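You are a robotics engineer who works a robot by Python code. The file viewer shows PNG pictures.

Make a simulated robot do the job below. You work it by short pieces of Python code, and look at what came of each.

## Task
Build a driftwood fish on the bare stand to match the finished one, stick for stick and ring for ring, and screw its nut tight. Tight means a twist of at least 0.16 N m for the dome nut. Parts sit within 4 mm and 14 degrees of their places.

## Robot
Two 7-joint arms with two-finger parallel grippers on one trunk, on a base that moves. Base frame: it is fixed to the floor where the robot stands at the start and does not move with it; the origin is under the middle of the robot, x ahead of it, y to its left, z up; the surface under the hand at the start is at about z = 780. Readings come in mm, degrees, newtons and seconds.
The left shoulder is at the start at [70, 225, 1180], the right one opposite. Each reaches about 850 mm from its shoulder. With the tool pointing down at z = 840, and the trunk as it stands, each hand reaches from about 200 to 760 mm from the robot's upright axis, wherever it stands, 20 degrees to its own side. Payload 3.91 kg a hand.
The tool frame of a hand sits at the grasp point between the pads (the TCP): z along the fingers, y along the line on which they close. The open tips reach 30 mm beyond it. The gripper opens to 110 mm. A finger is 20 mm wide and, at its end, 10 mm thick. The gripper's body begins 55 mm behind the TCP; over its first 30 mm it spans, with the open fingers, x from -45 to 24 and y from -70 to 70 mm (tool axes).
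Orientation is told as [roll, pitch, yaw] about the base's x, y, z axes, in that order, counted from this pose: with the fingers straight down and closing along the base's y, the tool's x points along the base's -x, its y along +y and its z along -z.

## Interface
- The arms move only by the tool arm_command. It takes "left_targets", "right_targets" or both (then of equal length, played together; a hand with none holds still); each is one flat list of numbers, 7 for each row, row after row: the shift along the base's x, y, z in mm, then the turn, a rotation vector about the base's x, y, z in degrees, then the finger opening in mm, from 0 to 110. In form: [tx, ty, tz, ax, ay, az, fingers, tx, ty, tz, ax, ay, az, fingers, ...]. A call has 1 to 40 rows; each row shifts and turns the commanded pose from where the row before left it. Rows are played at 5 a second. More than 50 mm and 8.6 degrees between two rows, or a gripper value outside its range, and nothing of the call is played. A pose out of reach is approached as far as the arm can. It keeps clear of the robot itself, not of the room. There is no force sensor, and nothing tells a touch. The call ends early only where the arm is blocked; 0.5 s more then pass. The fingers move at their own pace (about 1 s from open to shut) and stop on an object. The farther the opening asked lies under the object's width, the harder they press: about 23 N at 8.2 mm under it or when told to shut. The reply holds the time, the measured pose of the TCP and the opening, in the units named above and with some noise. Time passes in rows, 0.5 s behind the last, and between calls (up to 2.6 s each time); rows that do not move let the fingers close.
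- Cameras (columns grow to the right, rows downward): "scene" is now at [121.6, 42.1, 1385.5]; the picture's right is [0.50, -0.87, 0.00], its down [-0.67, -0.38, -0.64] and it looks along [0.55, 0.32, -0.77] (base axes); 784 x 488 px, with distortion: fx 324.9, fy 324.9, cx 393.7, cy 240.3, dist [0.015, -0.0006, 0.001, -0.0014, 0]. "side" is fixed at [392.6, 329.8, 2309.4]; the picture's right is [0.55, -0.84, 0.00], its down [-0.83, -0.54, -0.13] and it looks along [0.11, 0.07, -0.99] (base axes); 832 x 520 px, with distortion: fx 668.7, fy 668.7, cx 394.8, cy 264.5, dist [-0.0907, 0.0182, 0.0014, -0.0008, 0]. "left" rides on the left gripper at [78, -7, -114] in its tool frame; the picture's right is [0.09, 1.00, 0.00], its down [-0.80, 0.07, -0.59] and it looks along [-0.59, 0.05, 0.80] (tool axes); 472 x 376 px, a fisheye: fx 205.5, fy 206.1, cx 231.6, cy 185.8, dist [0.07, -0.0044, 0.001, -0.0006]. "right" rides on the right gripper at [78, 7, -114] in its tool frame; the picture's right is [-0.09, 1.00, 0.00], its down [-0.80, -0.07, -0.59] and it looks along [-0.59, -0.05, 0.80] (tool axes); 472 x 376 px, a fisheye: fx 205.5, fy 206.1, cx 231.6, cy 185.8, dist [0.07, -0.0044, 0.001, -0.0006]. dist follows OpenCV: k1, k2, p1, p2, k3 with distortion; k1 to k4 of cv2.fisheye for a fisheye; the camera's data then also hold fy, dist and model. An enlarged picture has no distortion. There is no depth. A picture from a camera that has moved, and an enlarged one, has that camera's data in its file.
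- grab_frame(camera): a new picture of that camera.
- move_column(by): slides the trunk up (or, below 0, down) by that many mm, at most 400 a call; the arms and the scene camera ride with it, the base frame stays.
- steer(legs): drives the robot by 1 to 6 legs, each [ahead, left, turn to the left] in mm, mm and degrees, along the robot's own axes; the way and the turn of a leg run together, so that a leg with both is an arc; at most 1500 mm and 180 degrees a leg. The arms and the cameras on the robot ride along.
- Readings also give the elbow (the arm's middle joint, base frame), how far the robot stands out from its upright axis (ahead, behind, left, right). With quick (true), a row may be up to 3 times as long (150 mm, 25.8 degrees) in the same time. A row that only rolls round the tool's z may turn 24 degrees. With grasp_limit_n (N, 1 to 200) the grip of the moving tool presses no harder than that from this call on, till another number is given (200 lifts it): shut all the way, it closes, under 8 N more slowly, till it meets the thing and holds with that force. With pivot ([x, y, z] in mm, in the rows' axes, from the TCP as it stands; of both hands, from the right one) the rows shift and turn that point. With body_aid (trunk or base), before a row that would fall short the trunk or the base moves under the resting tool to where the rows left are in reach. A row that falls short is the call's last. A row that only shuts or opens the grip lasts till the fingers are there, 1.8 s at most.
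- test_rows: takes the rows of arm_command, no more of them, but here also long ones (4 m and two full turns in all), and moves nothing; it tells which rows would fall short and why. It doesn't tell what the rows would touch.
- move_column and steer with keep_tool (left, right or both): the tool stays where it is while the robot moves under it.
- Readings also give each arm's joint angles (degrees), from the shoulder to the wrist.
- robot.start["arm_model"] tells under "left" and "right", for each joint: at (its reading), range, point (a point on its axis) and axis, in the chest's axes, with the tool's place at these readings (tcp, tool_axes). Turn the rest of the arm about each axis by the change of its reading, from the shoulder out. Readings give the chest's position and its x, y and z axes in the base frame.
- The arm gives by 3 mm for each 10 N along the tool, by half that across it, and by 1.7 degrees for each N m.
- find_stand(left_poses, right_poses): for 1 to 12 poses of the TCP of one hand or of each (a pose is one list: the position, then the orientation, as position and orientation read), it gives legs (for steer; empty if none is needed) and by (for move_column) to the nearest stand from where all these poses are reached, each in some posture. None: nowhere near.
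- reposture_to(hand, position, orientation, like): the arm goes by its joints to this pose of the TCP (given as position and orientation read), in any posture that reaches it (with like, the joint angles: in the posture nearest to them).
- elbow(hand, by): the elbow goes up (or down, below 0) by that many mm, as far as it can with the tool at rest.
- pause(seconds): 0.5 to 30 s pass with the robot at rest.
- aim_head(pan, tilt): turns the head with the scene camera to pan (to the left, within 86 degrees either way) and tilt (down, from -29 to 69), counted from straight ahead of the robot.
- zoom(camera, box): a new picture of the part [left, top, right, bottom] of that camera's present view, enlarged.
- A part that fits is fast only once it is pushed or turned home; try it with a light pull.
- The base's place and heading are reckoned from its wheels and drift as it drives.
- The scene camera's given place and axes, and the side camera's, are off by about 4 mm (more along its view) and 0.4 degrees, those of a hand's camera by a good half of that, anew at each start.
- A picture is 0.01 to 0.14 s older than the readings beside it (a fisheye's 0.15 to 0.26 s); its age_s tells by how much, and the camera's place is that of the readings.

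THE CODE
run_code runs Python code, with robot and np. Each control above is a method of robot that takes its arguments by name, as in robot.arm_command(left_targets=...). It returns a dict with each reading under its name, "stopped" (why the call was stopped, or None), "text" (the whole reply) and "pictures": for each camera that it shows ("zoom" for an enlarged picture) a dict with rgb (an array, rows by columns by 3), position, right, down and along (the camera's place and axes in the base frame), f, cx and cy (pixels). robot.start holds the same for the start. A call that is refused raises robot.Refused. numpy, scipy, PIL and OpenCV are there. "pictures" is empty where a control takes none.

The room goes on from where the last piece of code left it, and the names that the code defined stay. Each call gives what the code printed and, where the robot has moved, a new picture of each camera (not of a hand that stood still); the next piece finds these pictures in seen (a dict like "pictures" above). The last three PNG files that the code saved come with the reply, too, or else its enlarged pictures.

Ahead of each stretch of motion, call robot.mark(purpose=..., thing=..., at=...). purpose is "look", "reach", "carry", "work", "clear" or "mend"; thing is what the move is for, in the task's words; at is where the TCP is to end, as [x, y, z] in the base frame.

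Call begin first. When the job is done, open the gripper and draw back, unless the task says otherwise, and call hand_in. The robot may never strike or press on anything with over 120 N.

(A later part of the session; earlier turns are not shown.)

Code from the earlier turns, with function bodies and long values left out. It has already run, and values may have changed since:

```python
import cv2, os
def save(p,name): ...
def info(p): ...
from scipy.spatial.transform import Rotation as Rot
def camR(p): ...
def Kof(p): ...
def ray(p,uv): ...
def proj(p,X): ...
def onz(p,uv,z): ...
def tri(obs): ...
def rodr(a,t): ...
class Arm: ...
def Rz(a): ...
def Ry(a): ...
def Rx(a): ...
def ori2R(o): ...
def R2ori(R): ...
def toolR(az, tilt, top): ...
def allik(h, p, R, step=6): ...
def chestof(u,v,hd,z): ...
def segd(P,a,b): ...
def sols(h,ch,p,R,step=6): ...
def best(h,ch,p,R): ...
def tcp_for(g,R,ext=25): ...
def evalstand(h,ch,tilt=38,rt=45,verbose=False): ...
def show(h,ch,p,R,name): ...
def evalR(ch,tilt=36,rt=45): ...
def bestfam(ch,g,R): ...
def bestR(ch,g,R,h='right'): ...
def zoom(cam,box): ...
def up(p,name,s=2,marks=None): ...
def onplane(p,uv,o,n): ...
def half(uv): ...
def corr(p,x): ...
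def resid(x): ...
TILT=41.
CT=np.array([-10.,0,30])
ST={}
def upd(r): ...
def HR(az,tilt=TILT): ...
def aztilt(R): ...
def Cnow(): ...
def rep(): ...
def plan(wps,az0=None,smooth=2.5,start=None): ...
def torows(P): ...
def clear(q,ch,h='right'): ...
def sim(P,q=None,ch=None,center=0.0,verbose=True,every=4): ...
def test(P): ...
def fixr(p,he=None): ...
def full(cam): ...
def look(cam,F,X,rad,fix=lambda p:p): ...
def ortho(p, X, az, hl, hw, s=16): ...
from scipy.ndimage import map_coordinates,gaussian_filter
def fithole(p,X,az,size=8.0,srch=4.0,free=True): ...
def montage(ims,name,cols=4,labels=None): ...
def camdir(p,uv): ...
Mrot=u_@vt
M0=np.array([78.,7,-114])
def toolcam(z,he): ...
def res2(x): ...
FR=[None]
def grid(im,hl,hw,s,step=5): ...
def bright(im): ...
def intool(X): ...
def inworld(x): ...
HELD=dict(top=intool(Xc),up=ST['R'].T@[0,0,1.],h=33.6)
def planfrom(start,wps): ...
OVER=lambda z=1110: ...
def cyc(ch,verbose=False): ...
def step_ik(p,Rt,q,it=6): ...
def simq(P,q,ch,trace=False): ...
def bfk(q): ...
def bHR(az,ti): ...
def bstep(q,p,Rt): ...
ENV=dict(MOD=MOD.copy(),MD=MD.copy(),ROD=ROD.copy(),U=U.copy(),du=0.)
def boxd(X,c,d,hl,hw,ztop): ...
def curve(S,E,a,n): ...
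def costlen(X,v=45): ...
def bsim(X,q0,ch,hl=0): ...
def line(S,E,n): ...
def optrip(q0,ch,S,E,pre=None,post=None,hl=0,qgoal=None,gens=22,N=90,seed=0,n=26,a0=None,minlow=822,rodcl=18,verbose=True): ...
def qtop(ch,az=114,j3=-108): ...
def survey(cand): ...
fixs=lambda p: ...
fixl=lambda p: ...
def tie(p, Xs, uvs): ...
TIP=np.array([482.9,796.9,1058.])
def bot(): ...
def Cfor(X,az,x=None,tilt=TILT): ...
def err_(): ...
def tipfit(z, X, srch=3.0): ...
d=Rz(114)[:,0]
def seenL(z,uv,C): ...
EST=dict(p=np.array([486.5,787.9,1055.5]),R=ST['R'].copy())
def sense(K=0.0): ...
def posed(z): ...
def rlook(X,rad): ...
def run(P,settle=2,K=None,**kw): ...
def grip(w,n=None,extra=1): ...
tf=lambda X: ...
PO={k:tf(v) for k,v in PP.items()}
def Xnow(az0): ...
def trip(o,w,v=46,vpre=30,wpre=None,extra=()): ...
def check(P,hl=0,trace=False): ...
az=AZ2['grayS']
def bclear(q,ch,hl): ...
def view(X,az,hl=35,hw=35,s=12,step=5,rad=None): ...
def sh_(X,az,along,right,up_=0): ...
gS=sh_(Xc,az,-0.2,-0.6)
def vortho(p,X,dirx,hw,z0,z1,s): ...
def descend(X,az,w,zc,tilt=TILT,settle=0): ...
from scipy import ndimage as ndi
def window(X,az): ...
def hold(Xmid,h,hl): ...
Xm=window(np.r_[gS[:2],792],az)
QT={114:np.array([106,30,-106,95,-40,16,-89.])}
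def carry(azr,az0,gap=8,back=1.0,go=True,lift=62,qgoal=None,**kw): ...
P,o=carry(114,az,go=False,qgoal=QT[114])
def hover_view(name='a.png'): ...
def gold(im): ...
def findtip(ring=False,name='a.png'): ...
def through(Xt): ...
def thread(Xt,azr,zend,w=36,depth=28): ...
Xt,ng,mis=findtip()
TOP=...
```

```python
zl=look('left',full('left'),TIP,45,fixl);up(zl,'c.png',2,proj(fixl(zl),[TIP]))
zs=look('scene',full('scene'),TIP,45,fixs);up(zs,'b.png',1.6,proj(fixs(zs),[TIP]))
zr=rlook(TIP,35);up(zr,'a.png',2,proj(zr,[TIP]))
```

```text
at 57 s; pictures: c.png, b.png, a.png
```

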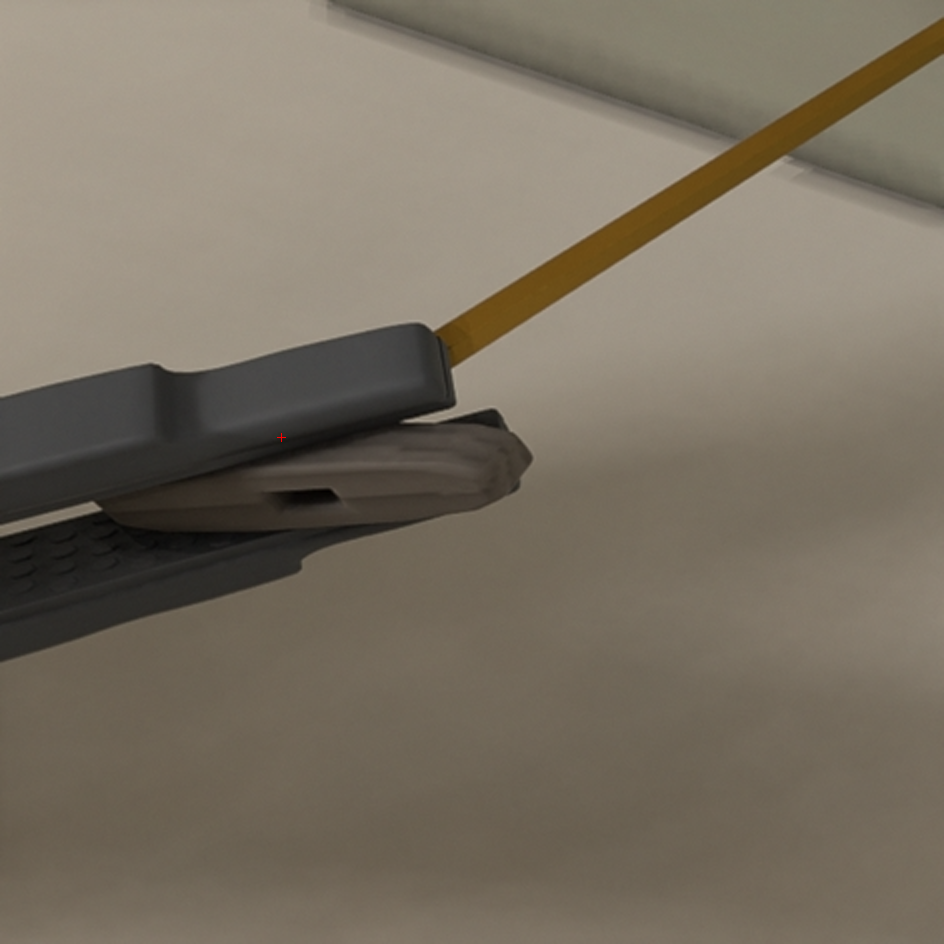

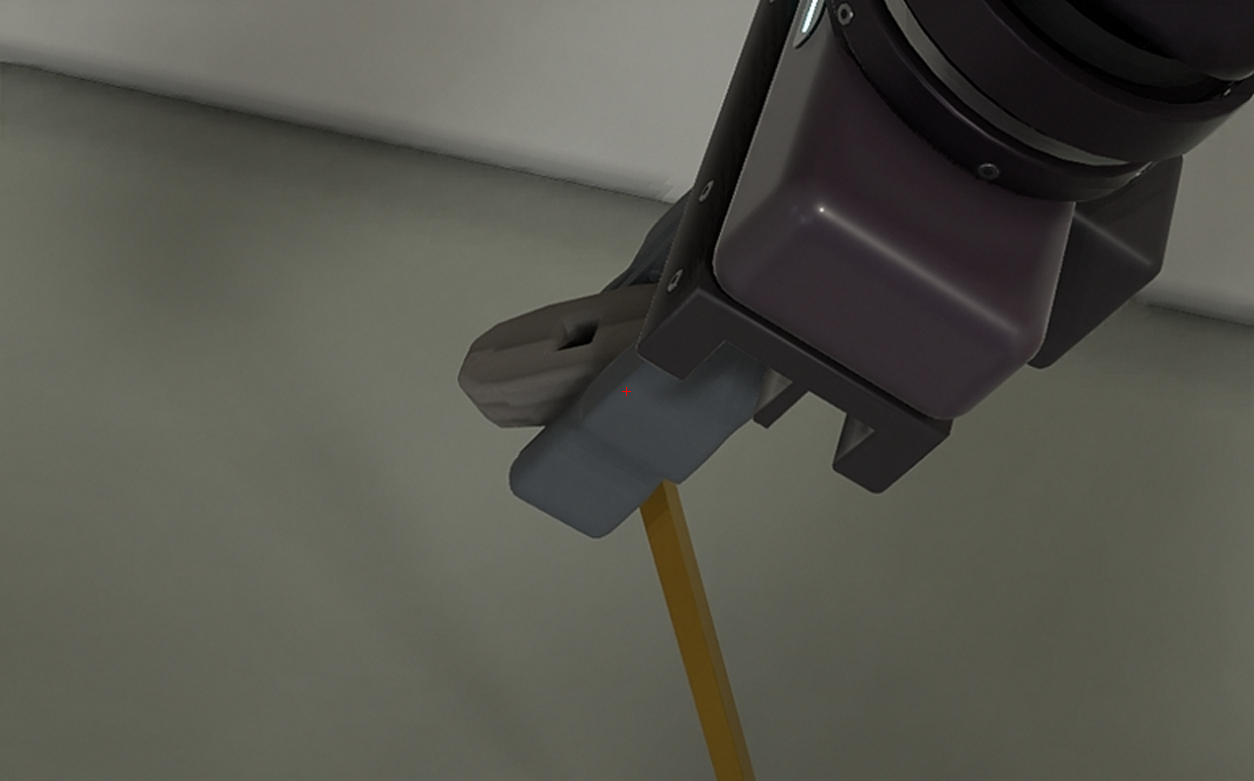

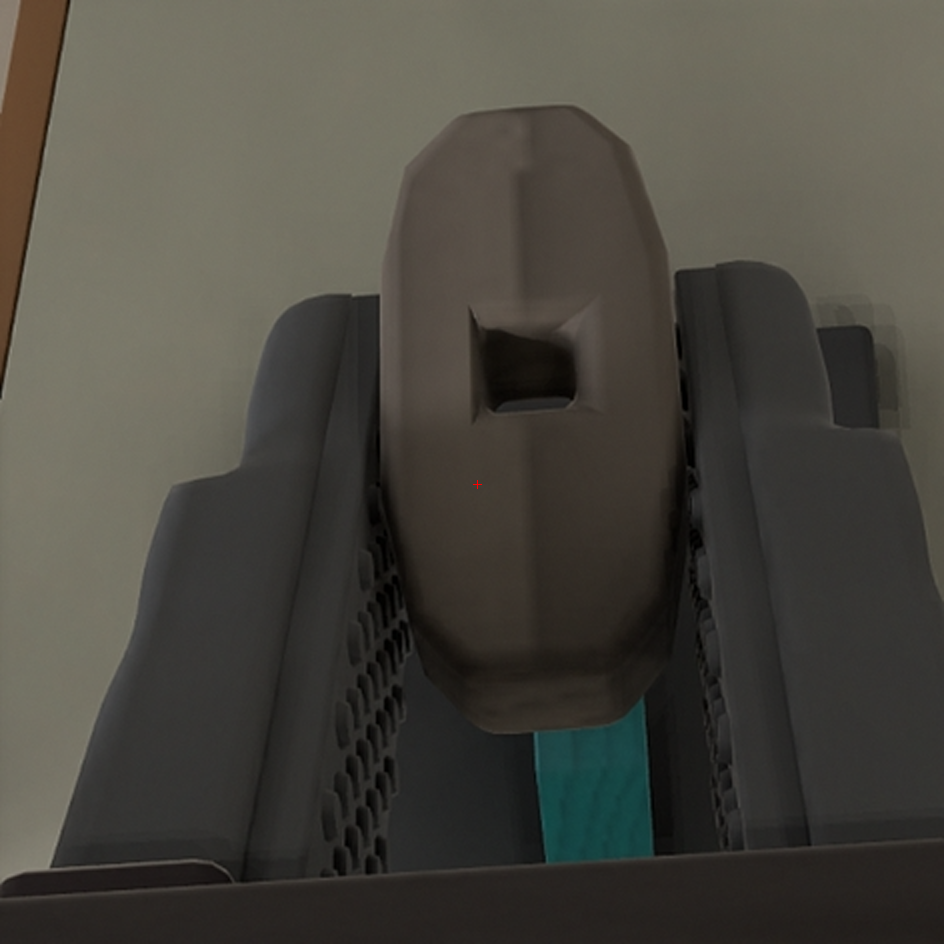

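```python
robot.mark(purpose='mend',thing='short grey stick, slipped in the fingers',at=list(np.array([600,705,782])-HR(114)@CT))
C0=Cnow();SP=np.array([598.,708,782.])
P=plan([(C0+[0,0,14],114,TILT,0,7),(C0+[0,0,22]-38*d,114,TILT,0,12)],smooth=2);check(P);run(P,settle=0,K=0.2)
zr=rlook(Cnow()+[0,0,25],35);up(zr,'a.png',1.5)
zs=look('scene',full('scene'),Cnow()+[0,0,10],55,fixs);up(zs,'b.png',1.6,proj(fixs(zs),[TIP]))
zl=look('left',full('left'),TIP,45,fixl);up(zl,'c.png',1.5,proj(fixl(zl),[TIP]))
```

```text
rows 8 margin 41 model 143 shelf 49 rod 0 err 0.000 end q [ 104   35 -105   97  -41   16  -92]
t 58.6 C [ 500.6  767.9 1053.8] az 113.9 tilt 40.9 roll -0.3 w 21.8 q [ 105   36 -105   98  -40   16  -92] E [ 586  308 1319] chz 1256.1 stop None
   residual [-0.6 -0.8 -0.5] reading-cam [-0.5 -0.4 -0.7]
at 59 s; pictures: scene, right, side, a.png, b.png, c.png
```

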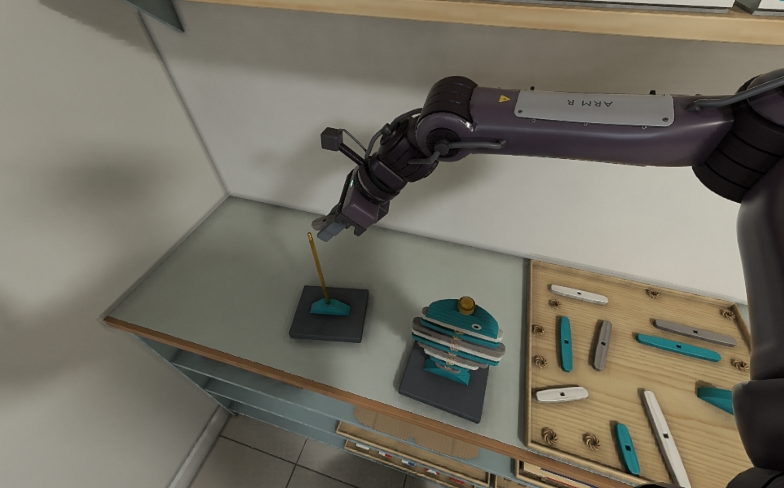

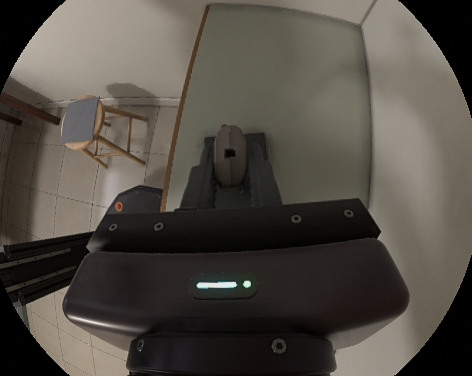

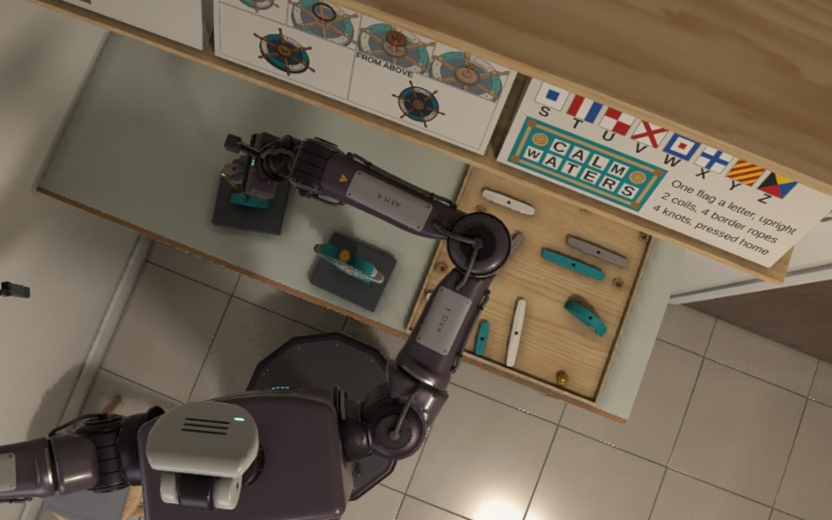

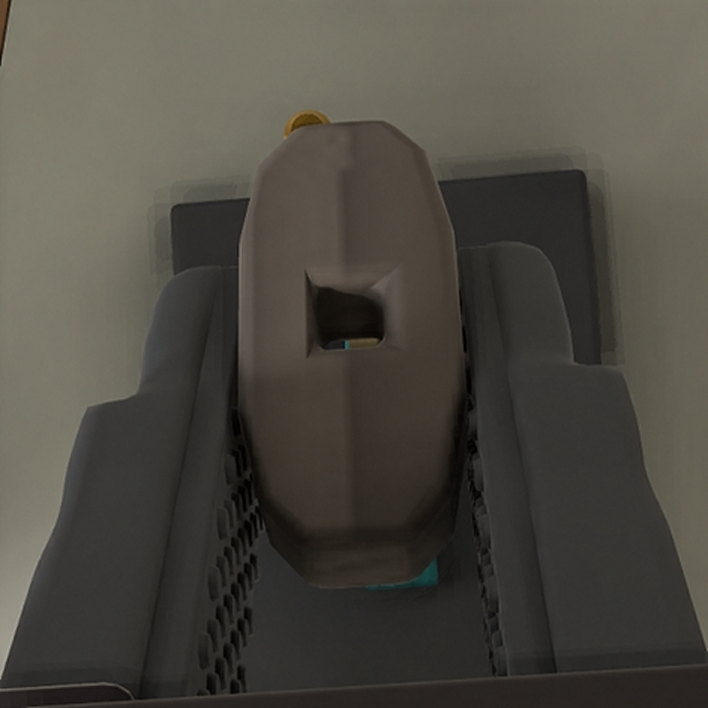

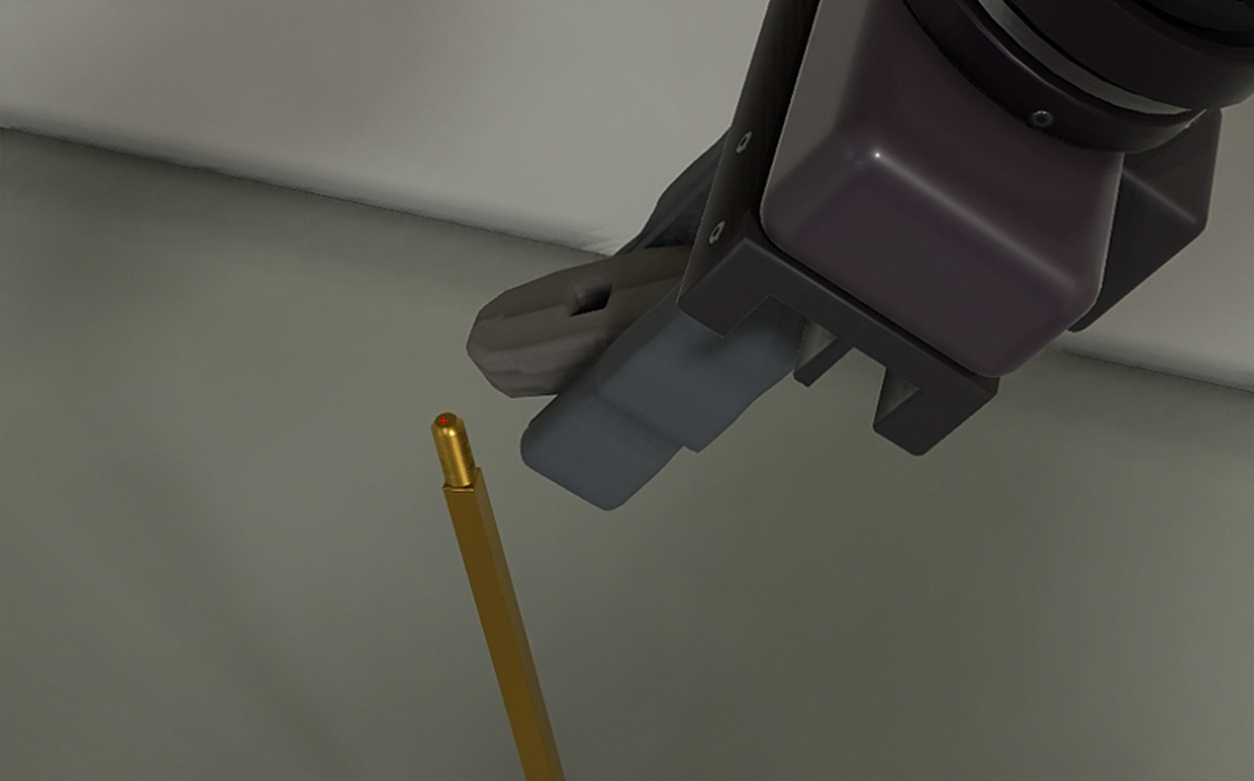

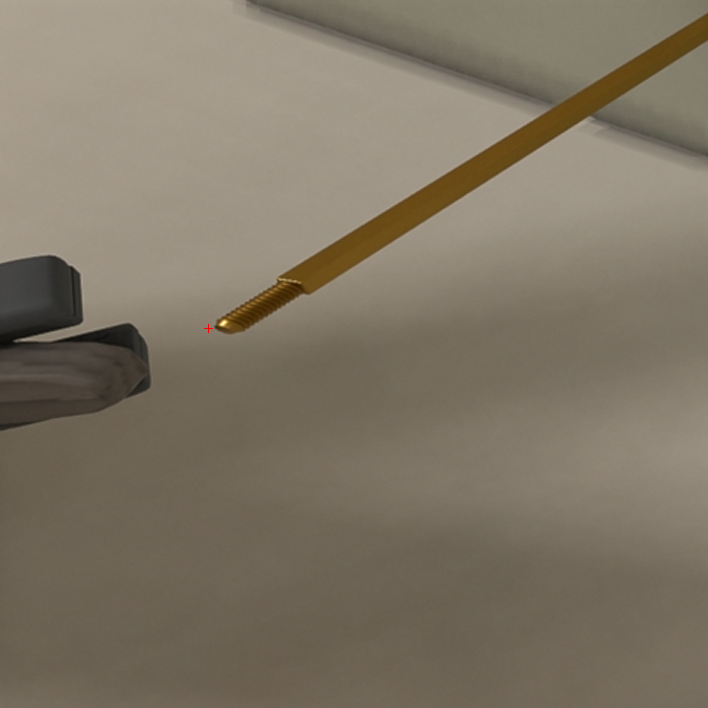

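```python
P=plan([(np.r_[SP[:2],930],114,TILT,0,28),(np.r_[SP[:2],800],114,TILT,0,28),(np.r_[SP[:2],782.3],114,TILT,0,8)],smooth=2.5);check(P);test(P)
run(P,settle=0)
zr=rlook(Cnow()+[0,0,25],35);up(zr,'b.png',1)
grip(29,extra=1)
g=np.r_[Cnow()[:2],786.];montage([view(g,114,40,30,11)],'a.png')
```

```text
rows 16 margin 29 model 88 shelf 48 rod 22 err 0.001 end q [  77   33 -118   69  -17   22 -116]
  test: every row is in reach
t 62.0 C [598.  708.  782.2] az 113.9 tilt 40.9 roll 0.2 w 21.8 q [  77   34 -118   71  -17   21 -117] E [ 580  317 1189] chz 1254.9 stop None
   residual [-0.5 -0.  -0.2] reading-cam [ 0.6 -2.1 -2.8]
t 63.4 C [598.2 707.8 782.2] az 114.0 tilt 40.7 roll 0.6 w 29.2 q [  77   34 -118   71  -17   21 -117] E [ 580  315 1193] chz 1254.9 stop None
   residual [ 0.8 -1.4  0.5]
at 63 s; pictures: scene, right, side, b.png, a.png
```

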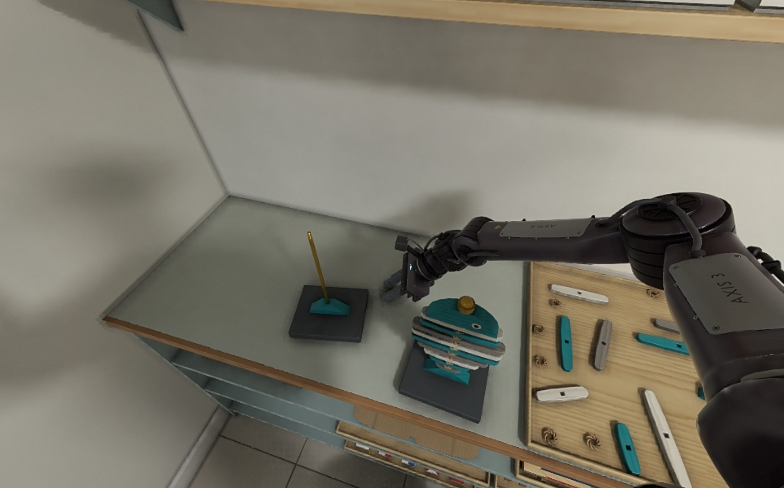

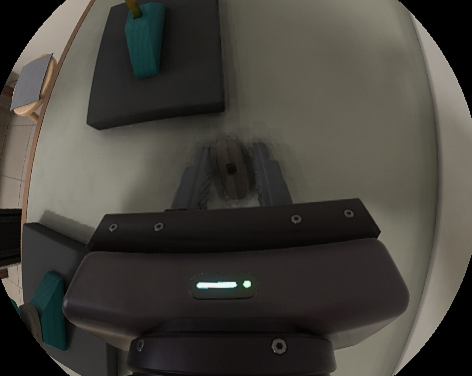

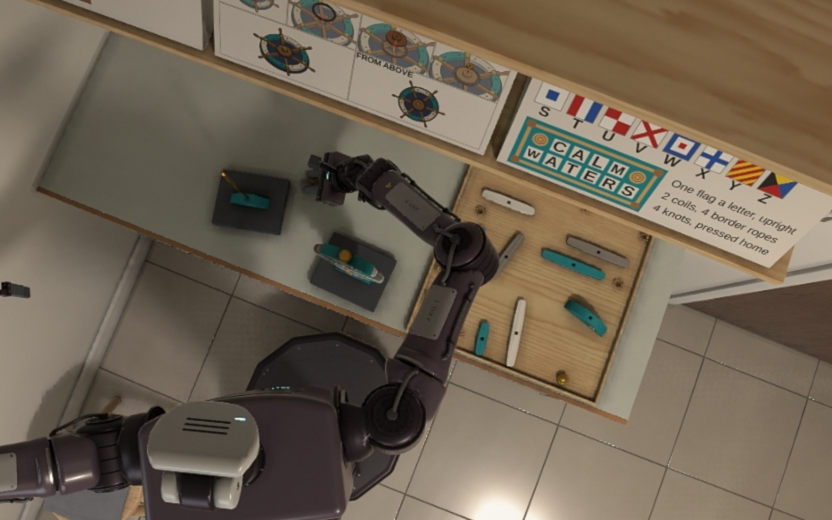

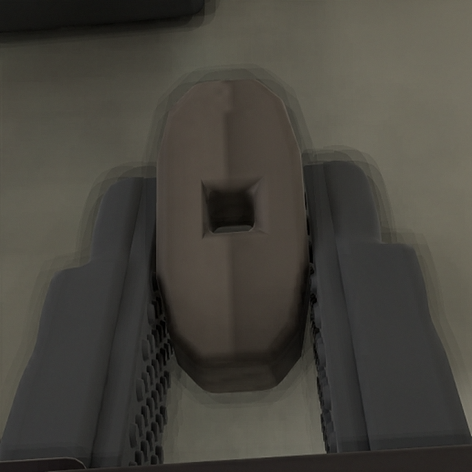

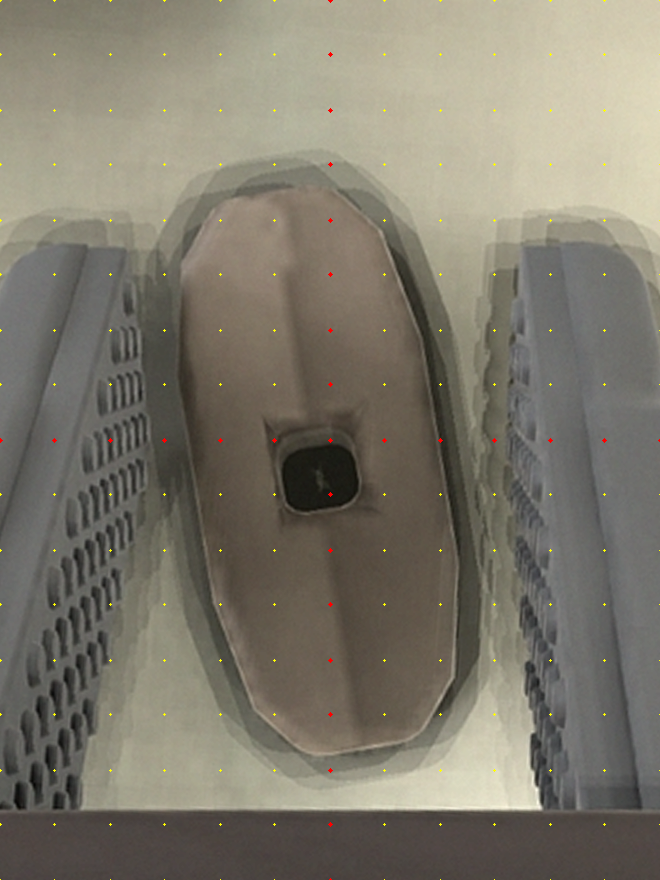

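```python
P=plan([(sh_(Cnow(),114,-3.5,-0.5,-0.6),114,TILT,29,4)],smooth=1);run(P,settle=0)
grip(0,10,extra=1)
g=np.r_[Cnow()[:2],786.];Xm=window(g,114);hold(Xm,12,25);print(HELD)
montage([view(Xm,114,30,25,13)],'a.png')
```

```text
t 64.2 C [599.  704.4 781.8] az 113.9 tilt 41.1 roll -0.0 w 29.2 q [  77   35 -118   71  -17   22 -117] E [ 582  312 1188] chz 1254.9 stop None
   residual [-0.8 -0.3  0.7] reading-cam [-0.3 -1.6 -0.3]
t 65.5 C [599.  704.4 781.8] az 113.9 tilt 41.0 roll 0.0 w 22.0 q [  77   35 -118   71  -17   22 -117] E [ 582  312 1188] chz 1255.0 stop None
   residual [-1.  -0.1  0.6]
   window along -0.06 right -0.03 size 5.5 x 6.6
{'top': array([-3.3, -0. , 22.3]), 'up': array([ 0.7,  0. , -0.8]), 'h': 12, 'hl': 25, 'name': 'short grey stick'}
at 66 s; pictures: scene, right, side, a.png
```

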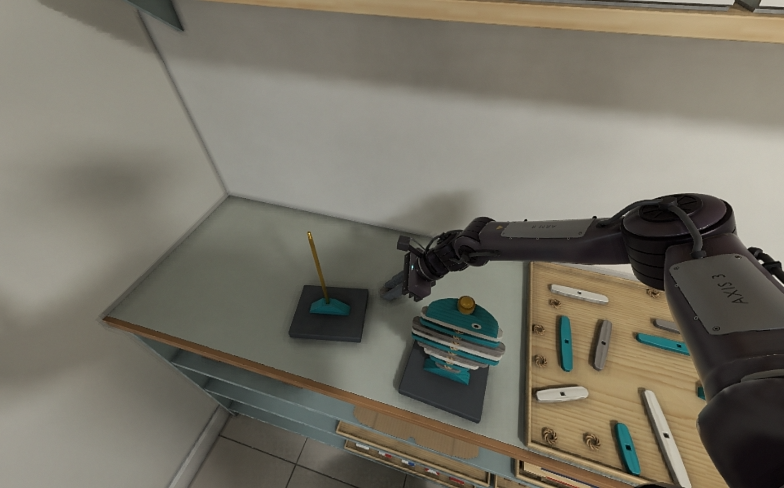

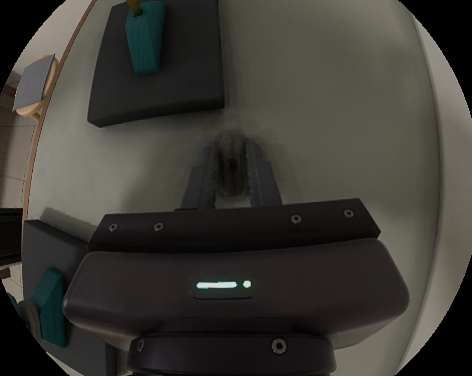

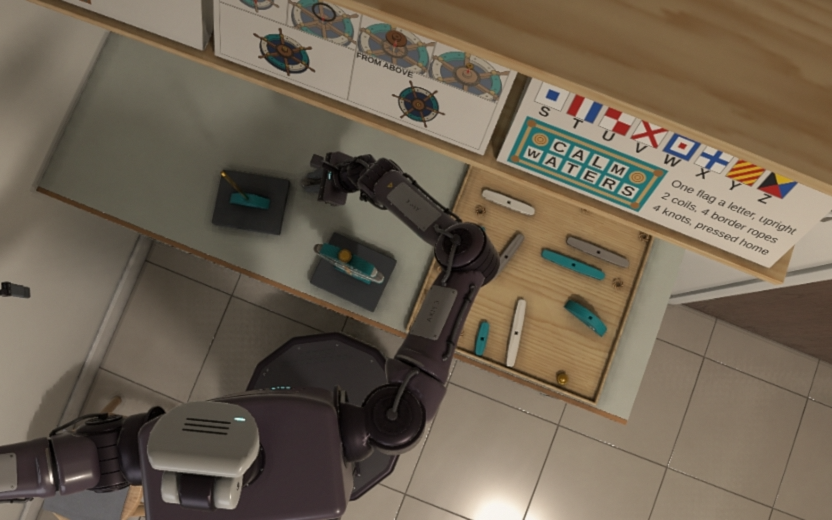

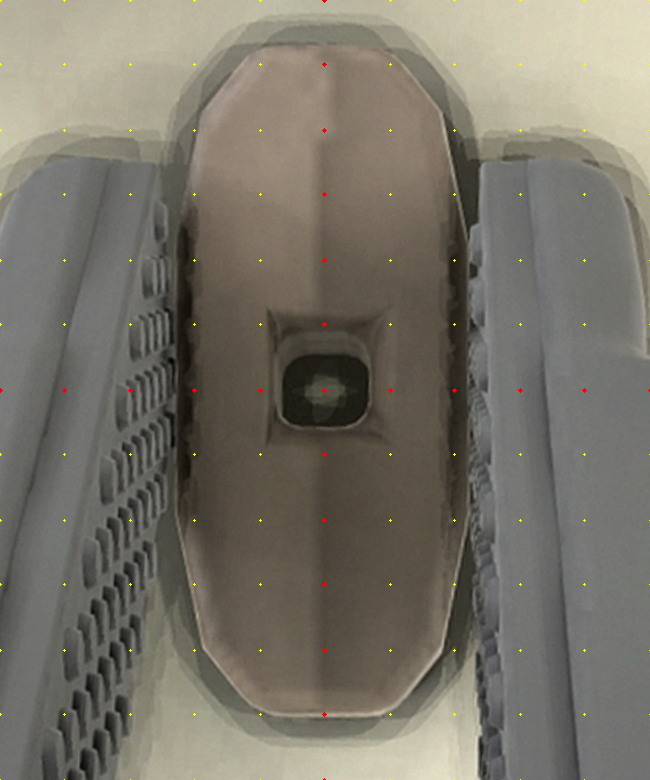

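```python
def findtip(ring=False,name='a.png'):
    az=aztilt(ST['R'])[0];mid=inworld(HELD['top']-HELD['h']/2*HELD['up']);z=rlook(mid,14);s=20;h=9
    im=ortho(z,TIP,az,h,h,s);G=gaussian_filter(gold(im),1.0)>(0.58 if ring else 0.45)
    cam=z['position'];k=(cam[2]-TIP[2])/(cam[2]-mid[2]);wc=cam+(mid-cam)*k-TIP;wx=-wc@Rz(az)[:,1];wy=-wc@Rz(az)[:,0]
    yy,xx=(np.mgrid[:2*h*s,:2*h*s]+.5)/s-h
    W=np.hypot(xx-wx,yy-wy)<3.9*k if ring else (np.abs(xx-wx)/(3.0*k))**4+(np.abs(yy-wy)/(2.45*k))**4<1
    x_,y_,g_=xx[W],yy[W],G[W];sl=np.array([(-(cam-TIP)@Rz(az)[:,1]),(-(cam-TIP)@Rz(az)[:,0])])/(cam[2]-TIP[2])
    def sc(a,b):
        t=np.clip(((x_-a)*sl[0]+(y_-b)*sl[1])/(sl@sl),2.0,60);m=np.hypot(x_-a-sl[0]*t,y_-b-sl[1]*t)<2.9;return (m!=g_).sum()
    gs=np.arange(-4.5,4.6,.3);a,b=min(((a,b) for a in gs for b in gs),key=lambda t:sc(*t));gs=np.arange(-.3,.31,.06);a,b=min(((a+i,b+j) for i in gs for j in gs),key=lambda t:sc(*t))
    X=sh_(TIP,az,-b,a);print('   tip seen: along %.2f right %.2f  gold %d misfit %d of %d'%(-b,a,g_.sum(),sc(a,b),W.sum()))
    A=grid(bright(ortho(z,mid,az,16,16,20)),16,16,20,4);B=grid(bright(ortho(z,X,az,8,8,40)),8,8,40,1);cv2.circle(B,(320,320),76,(0,255,0),1);montage([A,B],name)
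    return X
robot.mark(purpose='carry',thing='short grey stick onto the rod',at=list(Cfor(np.r_[TIP[:2],TOP],114)-HR(114)@CT))
H=Cfor(sh_(TIP,114,-2.2,0.5,8),114);C0=Cnow()
P=plan([(C0+[0,0,40],114,TILT,0,25),(sh_(H,114,-75,35,-20),114,TILT,0,42),(sh_(H,114,-35,12,18),114,TILT,0,35),(H+[0,0,14],114,TILT,0,25),(H,114,TILT,0,10)],smooth=2.2);check(P,25,trace=True)
run(P,settle=2);err_();Xt=findtip()
```

```text
[599 704 782 114  41] [  77   34 -118   70  -17   22 -117] model 90 shelf 138 rod 70
     [599 705 805 114  41] [  80   36 -117   74  -19   22 -116] model 96 shelf 125 rod 70
     [587 713 874 114  41] [  88   39 -116   83  -25   19 -112] model 89 shelf 94 rod 70
     [568 726 955 114  41] [  96   41 -112   91  -32   19 -106] model 92 shelf 68 rod 72
     [ 548  740 1033  114   41] [ 104   41 -108   95  -39   20  -99] model 125 shelf 52 rod 47
     [ 511  769 1079  114   41] [ 107   35 -104   95  -42   20  -92] model 161 shelf 33 rod 15
     [ 486  793 1076  114   41] [ 106   30 -103   94  -42   17  -89] model 171 shelf 46 rod 8
     [ 484  795 1068  114   41] [ 106   30 -104   94  -41   17  -89] model 167 shelf 47 rod 0
  rows 14 margin 29 model 88 shelf 32 rod 0 err 0.002 end q [ 106   30 -104   94  -41   17  -89]
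t 68.8 C [ 484.5  795.6 1068.1] az 114.2 tilt 41.3 roll -0.5 w 22.0 q [ 105   31 -104   95  -41   17  -90] E [ 580  330 1323] chz 1259.0 stop None
   residual [0.8 0.6 0.3] reading-cam [-0.3  0.6  0.2]
   hole bottom - tip: along -1.87 left -0.91 up 8.27  lean [0.6, -0.1]
   tip seen: along 0.66 right 0.30  gold 9160 misfit 982 of 12861
at 69 s; pictures: scene, right, side, a.png
```

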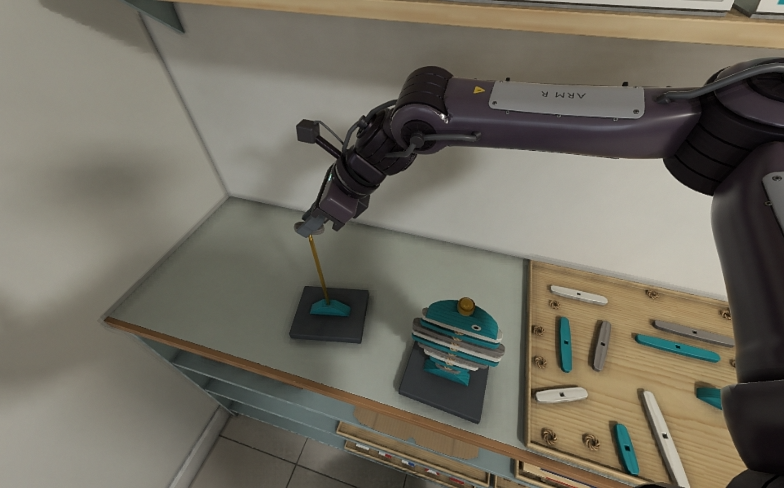

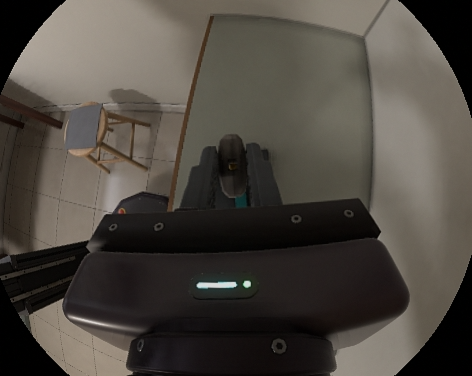

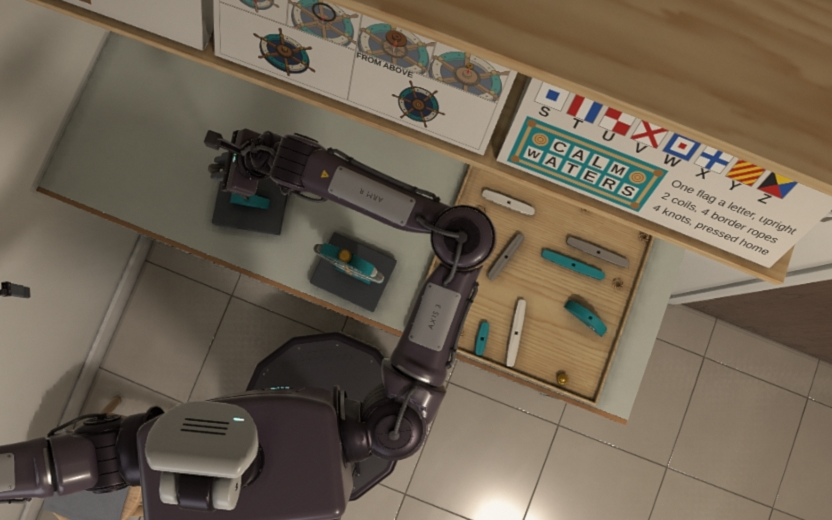

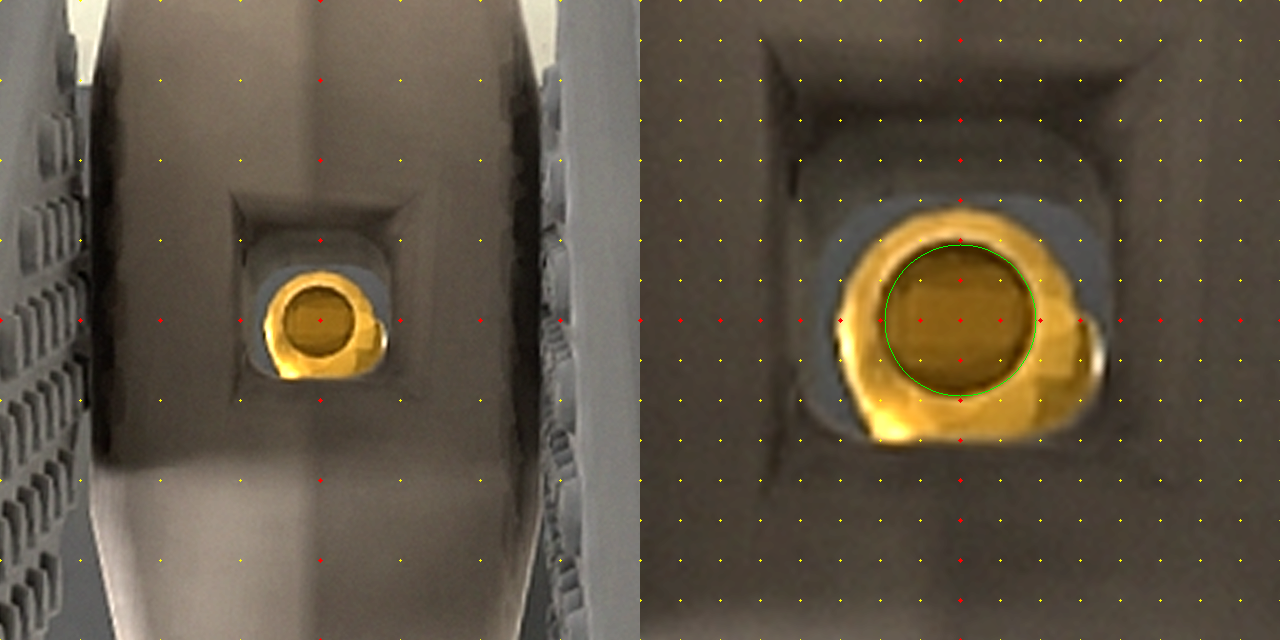

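```python
def sense(K=0.0):
    F=full('right');pr=np.array(ST['right_position'],float)-[0,0,0.4];Rr=ori2R(ST['right_orientation'])
    R=camR(F).T@Mrot;pc=F['position']-R@M0;m=(pr+pc)/2
    Rm=Rot.from_matrix([R,Rr]).mean().as_matrix();ST['res']=m-EST['p'];ST['dif']=pr-pc
    rv=Rot.from_matrix(Rm@EST['R'].T).as_rotvec();ST['rres']=np.degrees(rv)
    EST['p']=EST['p']+K*ST['res'];EST['R']=Rot.from_rotvec(rv*K).as_matrix()@EST['R']
    ST['p']=EST['p'].copy();ST['R']=EST['R'].copy();FR[0]=F;return F
def run(P,settle=2,K=None,**kw):
    rows=torows(P)
    for i in range(settle):rows+=[0,0,0,0,0,0,rows[-1]]
    n=len(rows)//7;k=-(-n//40);per=-(-n//k)*7;bad=False
    for i in range(0,len(rows),per):
        r=upd(robot.arm_command(right_targets=rows[i:i+per],**kw))
        if r['stopped'] or 'short' in r['text']:print(r['text']);bad=True;break
    ST['wc']=rows[-1];EST['p']=EST['p']+(P[-1][0]-P[0][0]);EST['R']=P[-1][1]@P[0][1].T@EST['R'];L=np.linalg.norm(P[-1][0]-P[0][0])
    sense(1.0 if bad else (K if K is not None else (0.6 if L>300 else 0.4 if L>100 else 0.2)));rep()
    print('   residual',ST['res'],ST['rres'],'reading-cam',ST['dif'])
    if bad:raise RuntimeError('stopped')
    return r
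if thread(Xt,114,TOP+0.8):TOP+=12
```

```text
t 71.1 C [ 482.9  797.7 1031.8] az 114.0 tilt 41.0 roll -0.0 w 22.0 q [ 102   30 -105   94  -38   13  -91] E [ 583  341 1310] chz 1259.0 stop None
   residual [-0.6  0.9 -0.6] [-0.2 -0.1 -0.2] reading-cam [-0.6 -1.4  0.2]
   gold at tip 0.61, z residual -0.6, width 22.0
  rows 11 margin 32 model 43 shelf 50 rod 0 err 0.001 end q [  81   22 -115   79  -21    8 -104]
t 73.6 C [482.7 797.5 836.5] az 114.0 tilt 41.0 roll 0.0 w 22.0 q [  82   23 -115   81  -21    7 -103] E [ 573  372 1209] chz 1254.5 stop None
   residual [-0.9 -0.7 -0.2] [-0.1 -0.1 -0.2] reading-cam [-1.   0.3 -0.6]
t 74.4 C [482.7 797.5 836.5] az 113.9 tilt 40.9 roll 0.0 w 35.7 q [  82   23 -115   80  -21    8 -103] E [ 573  372 1208] chz 1254.5 stop None
   residual [-0.6  0.  -0.7]
at 74 s; pictures: scene, right, side, b.png, c.png
```

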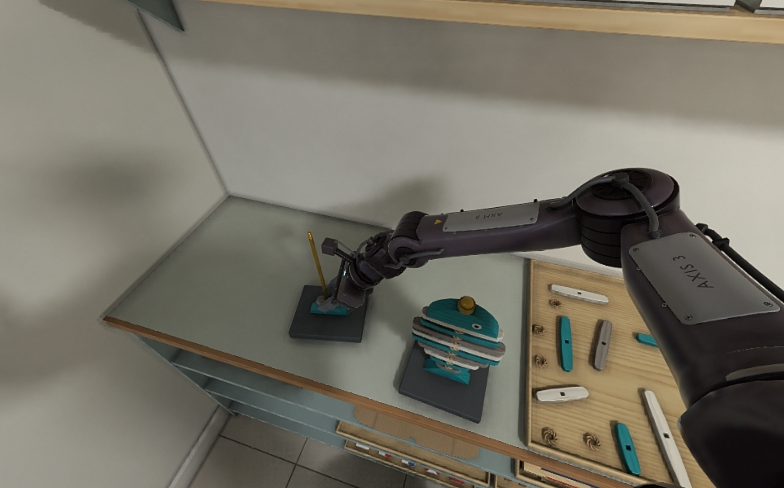

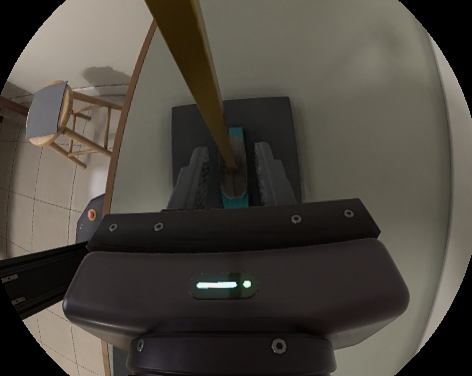

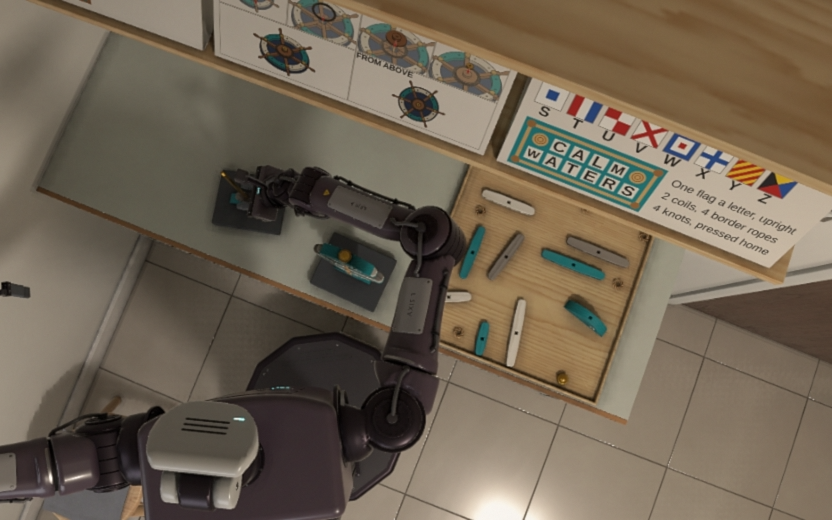

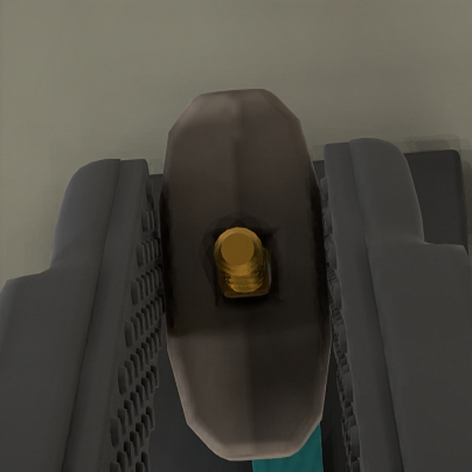

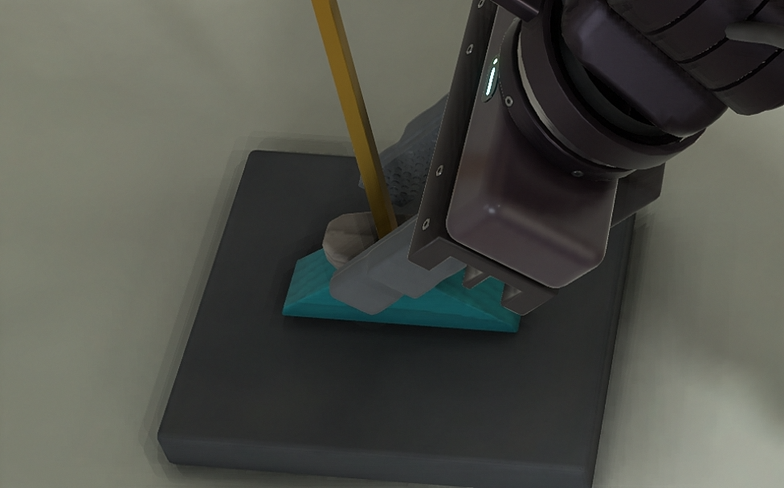

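```python
def findring(X,az,srch=8):
    s=8;h=16+srch;z=rlook(X,h*1.1);im=np.log(ortho(z,X,az,h,h,s).astype(float).sum(-1)+20)
    E=np.hypot(gaussian_filter(im,1.2,order=(0,1)),gaussian_filter(im,1.2,order=(1,0)));E=np.minimum(E,np.percentile(E,90))
    yy,xx=(np.mgrid[-16*s:16*s,-16*s:16*s]+.5)/s;r=np.hypot(xx,yy);T=((r>5)&(r<13)).astype(np.float32)
    c=cv2.matchTemplate(E.astype(np.float32),T,cv2.TM_CCOEFF_NORMED);j,i=np.unravel_index(c.argmax(),c.shape)
    print('   ring along %.2f right %.2f score %.2f'%(-(j/s-srch),i/s-srch,c.max()));return sh_(X,az,-(j/s-srch),i/s-srch)
def ringview(X,az,hl=32,s=11):
    v=view(X,az,hl,hl,s);cv2.circle(v,(hl*s,hl*s),13*s,(0,255,0),1);cv2.circle(v,(hl*s,hl*s),5*s,(0,255,0),1);return v
def reach(name,g,az,w,zc=787,zpre=842,tilt=TILT,seeds=(0,1),go=True,minlow=825,**kw):
    Xn=Xnow(114);ENV['stack']=(TOP,80 if TOP>900 else 55)
    S=np.r_[sh_(Xn[:3],114,-30,0,max(42,900-Xn[2])),114,TILT]
    o=min((optrip(ST['q'],ST['ch'],S,[*g[:2],zpre,az,tilt],pre=Xn,post=[*g[:2],zc,az,tilt],minlow=minlow,gens=26,seed=s_,verbose=False,**kw) for s_ in seeds),key=lambda o:o['cost']);print(o['txt'])
    P=trip(o,w);qe=check(P,trace=not go);t_=test(P)
    if go and t_.startswith('every') and o['cost']<75:
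        robot.mark(purpose='reach',thing=name,at=list(np.r_[g[:2],zc]-HR(az,tilt)@CT));run(P,settle=2);HELD['name']=name;return True
    globals()['PLAST']=P;return False
g=np.r_[PO['ring0'][:2],790];az=35
if reach('first rope ring',g,az,38):
    g=findring(g,az);montage([ringview(g,az)],'a.png')
```

```text
cost 17 rows 11 margin 18 model 54/42 shelf 84 rod 32 low 846 own 440 err 0.003 q [  79   84 -129   99    1  -17  -82]
  rows 16 margin 24 model 42 shelf 85 rod -1 err 0.002 end q [  85   93 -123  107  -11  -18  -85]
  test: every row is in reach
t 78.7 C [760.6 346.2 840.4] az 35.0 tilt 40.9 roll 0.1 w 37.8 q [  77   92 -117  106  -10  -18  -85] E [ 492   45 1252] chz 1257.7 stop None
   residual [ 0.5 -1.1 -2.6] [-0.2  0.1  0. ] reading-cam [-0.2 -0.5 -1.2]
   ring along -1.88 right 1.62 score 0.61
at 79 s; pictures: scene, right, side, a.png
```

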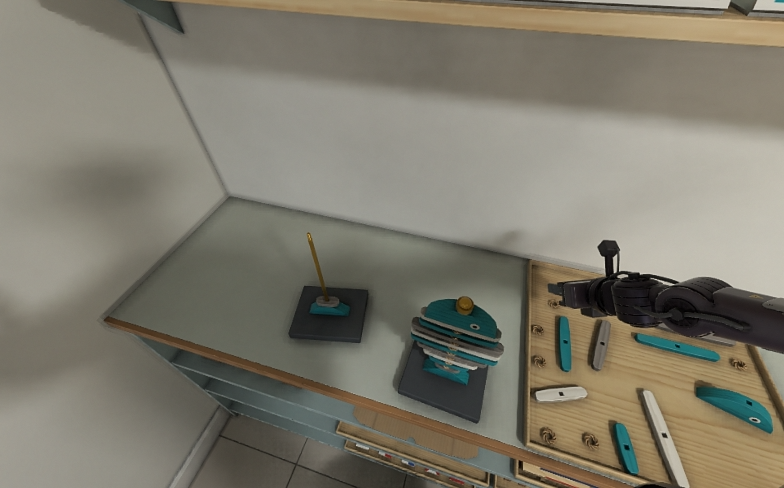

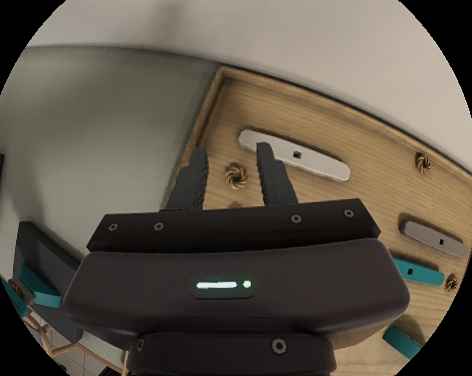

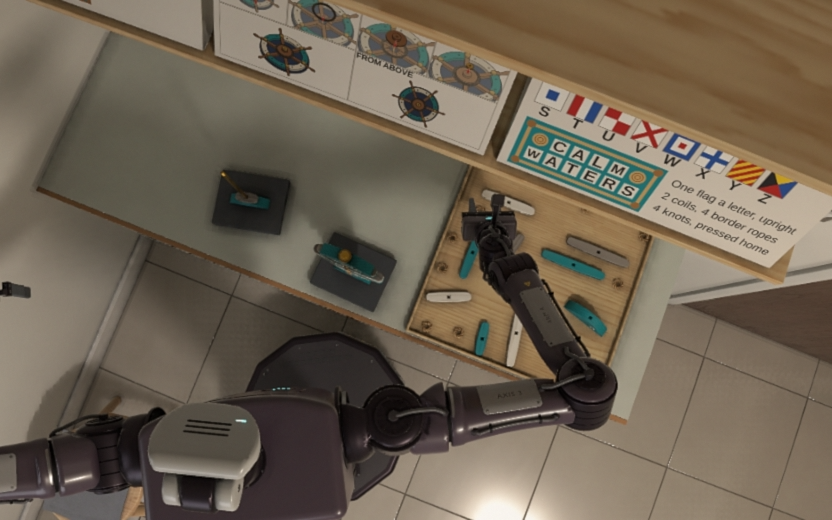

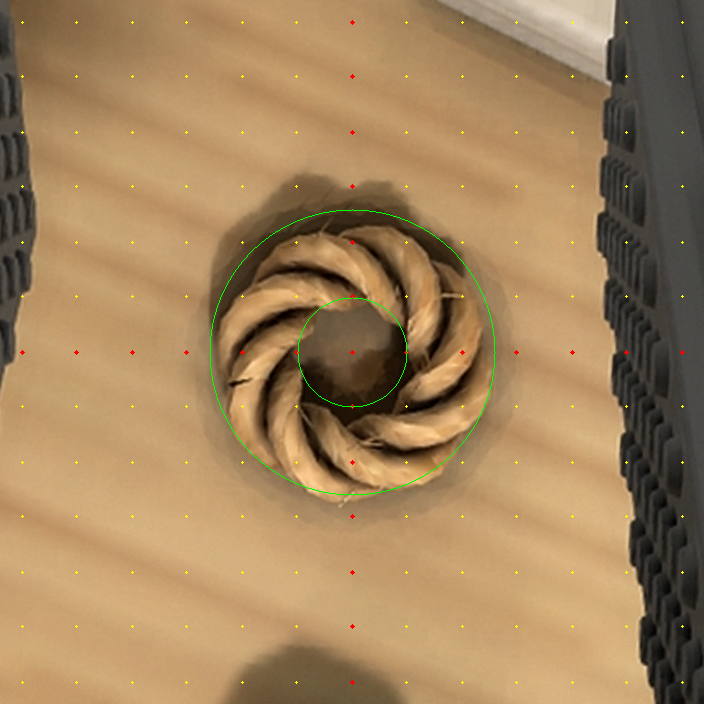

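```python
g=sh_(g,az,-0.9,0.2);EST['p'][2]-=0.6;sense()
descend(g,az,34,786.7)
grip(0,8,extra=1)
montage([ringview(g,az,24,16)],'a.png')
zs=look('scene',full('scene'),g,40,fixs);up(zs,'b.png',1.3)
```

```text
rows 6 margin 24 model 169 shelf 122 rod 422 err 0.000 end q [  72   84 -122   99    1  -18  -83]
t 80.5 C [758.9 343.8 787. ] az 35.0 tilt 41.0 roll 0.0 w 33.9 q [  71   85 -121   99    1  -17  -84] E [ 514   67 1236] chz 1257.7 stop None
   residual [-0.9  0.1  1.3] [-0.2 -0.1  0. ] reading-cam [ 0.  -1.3 -0.4]
t 82.3 C [758.9 343.7 787.1] az 35.0 tilt 41.0 roll 0.1 w 23.3 q [  71   85 -121   99    0  -17  -84] E [ 515   69 1233] chz 1257.7 stop None
   residual [-0.5 -0.5  1.6]
at 82 s; pictures: scene, right, side, a.png, b.png
```

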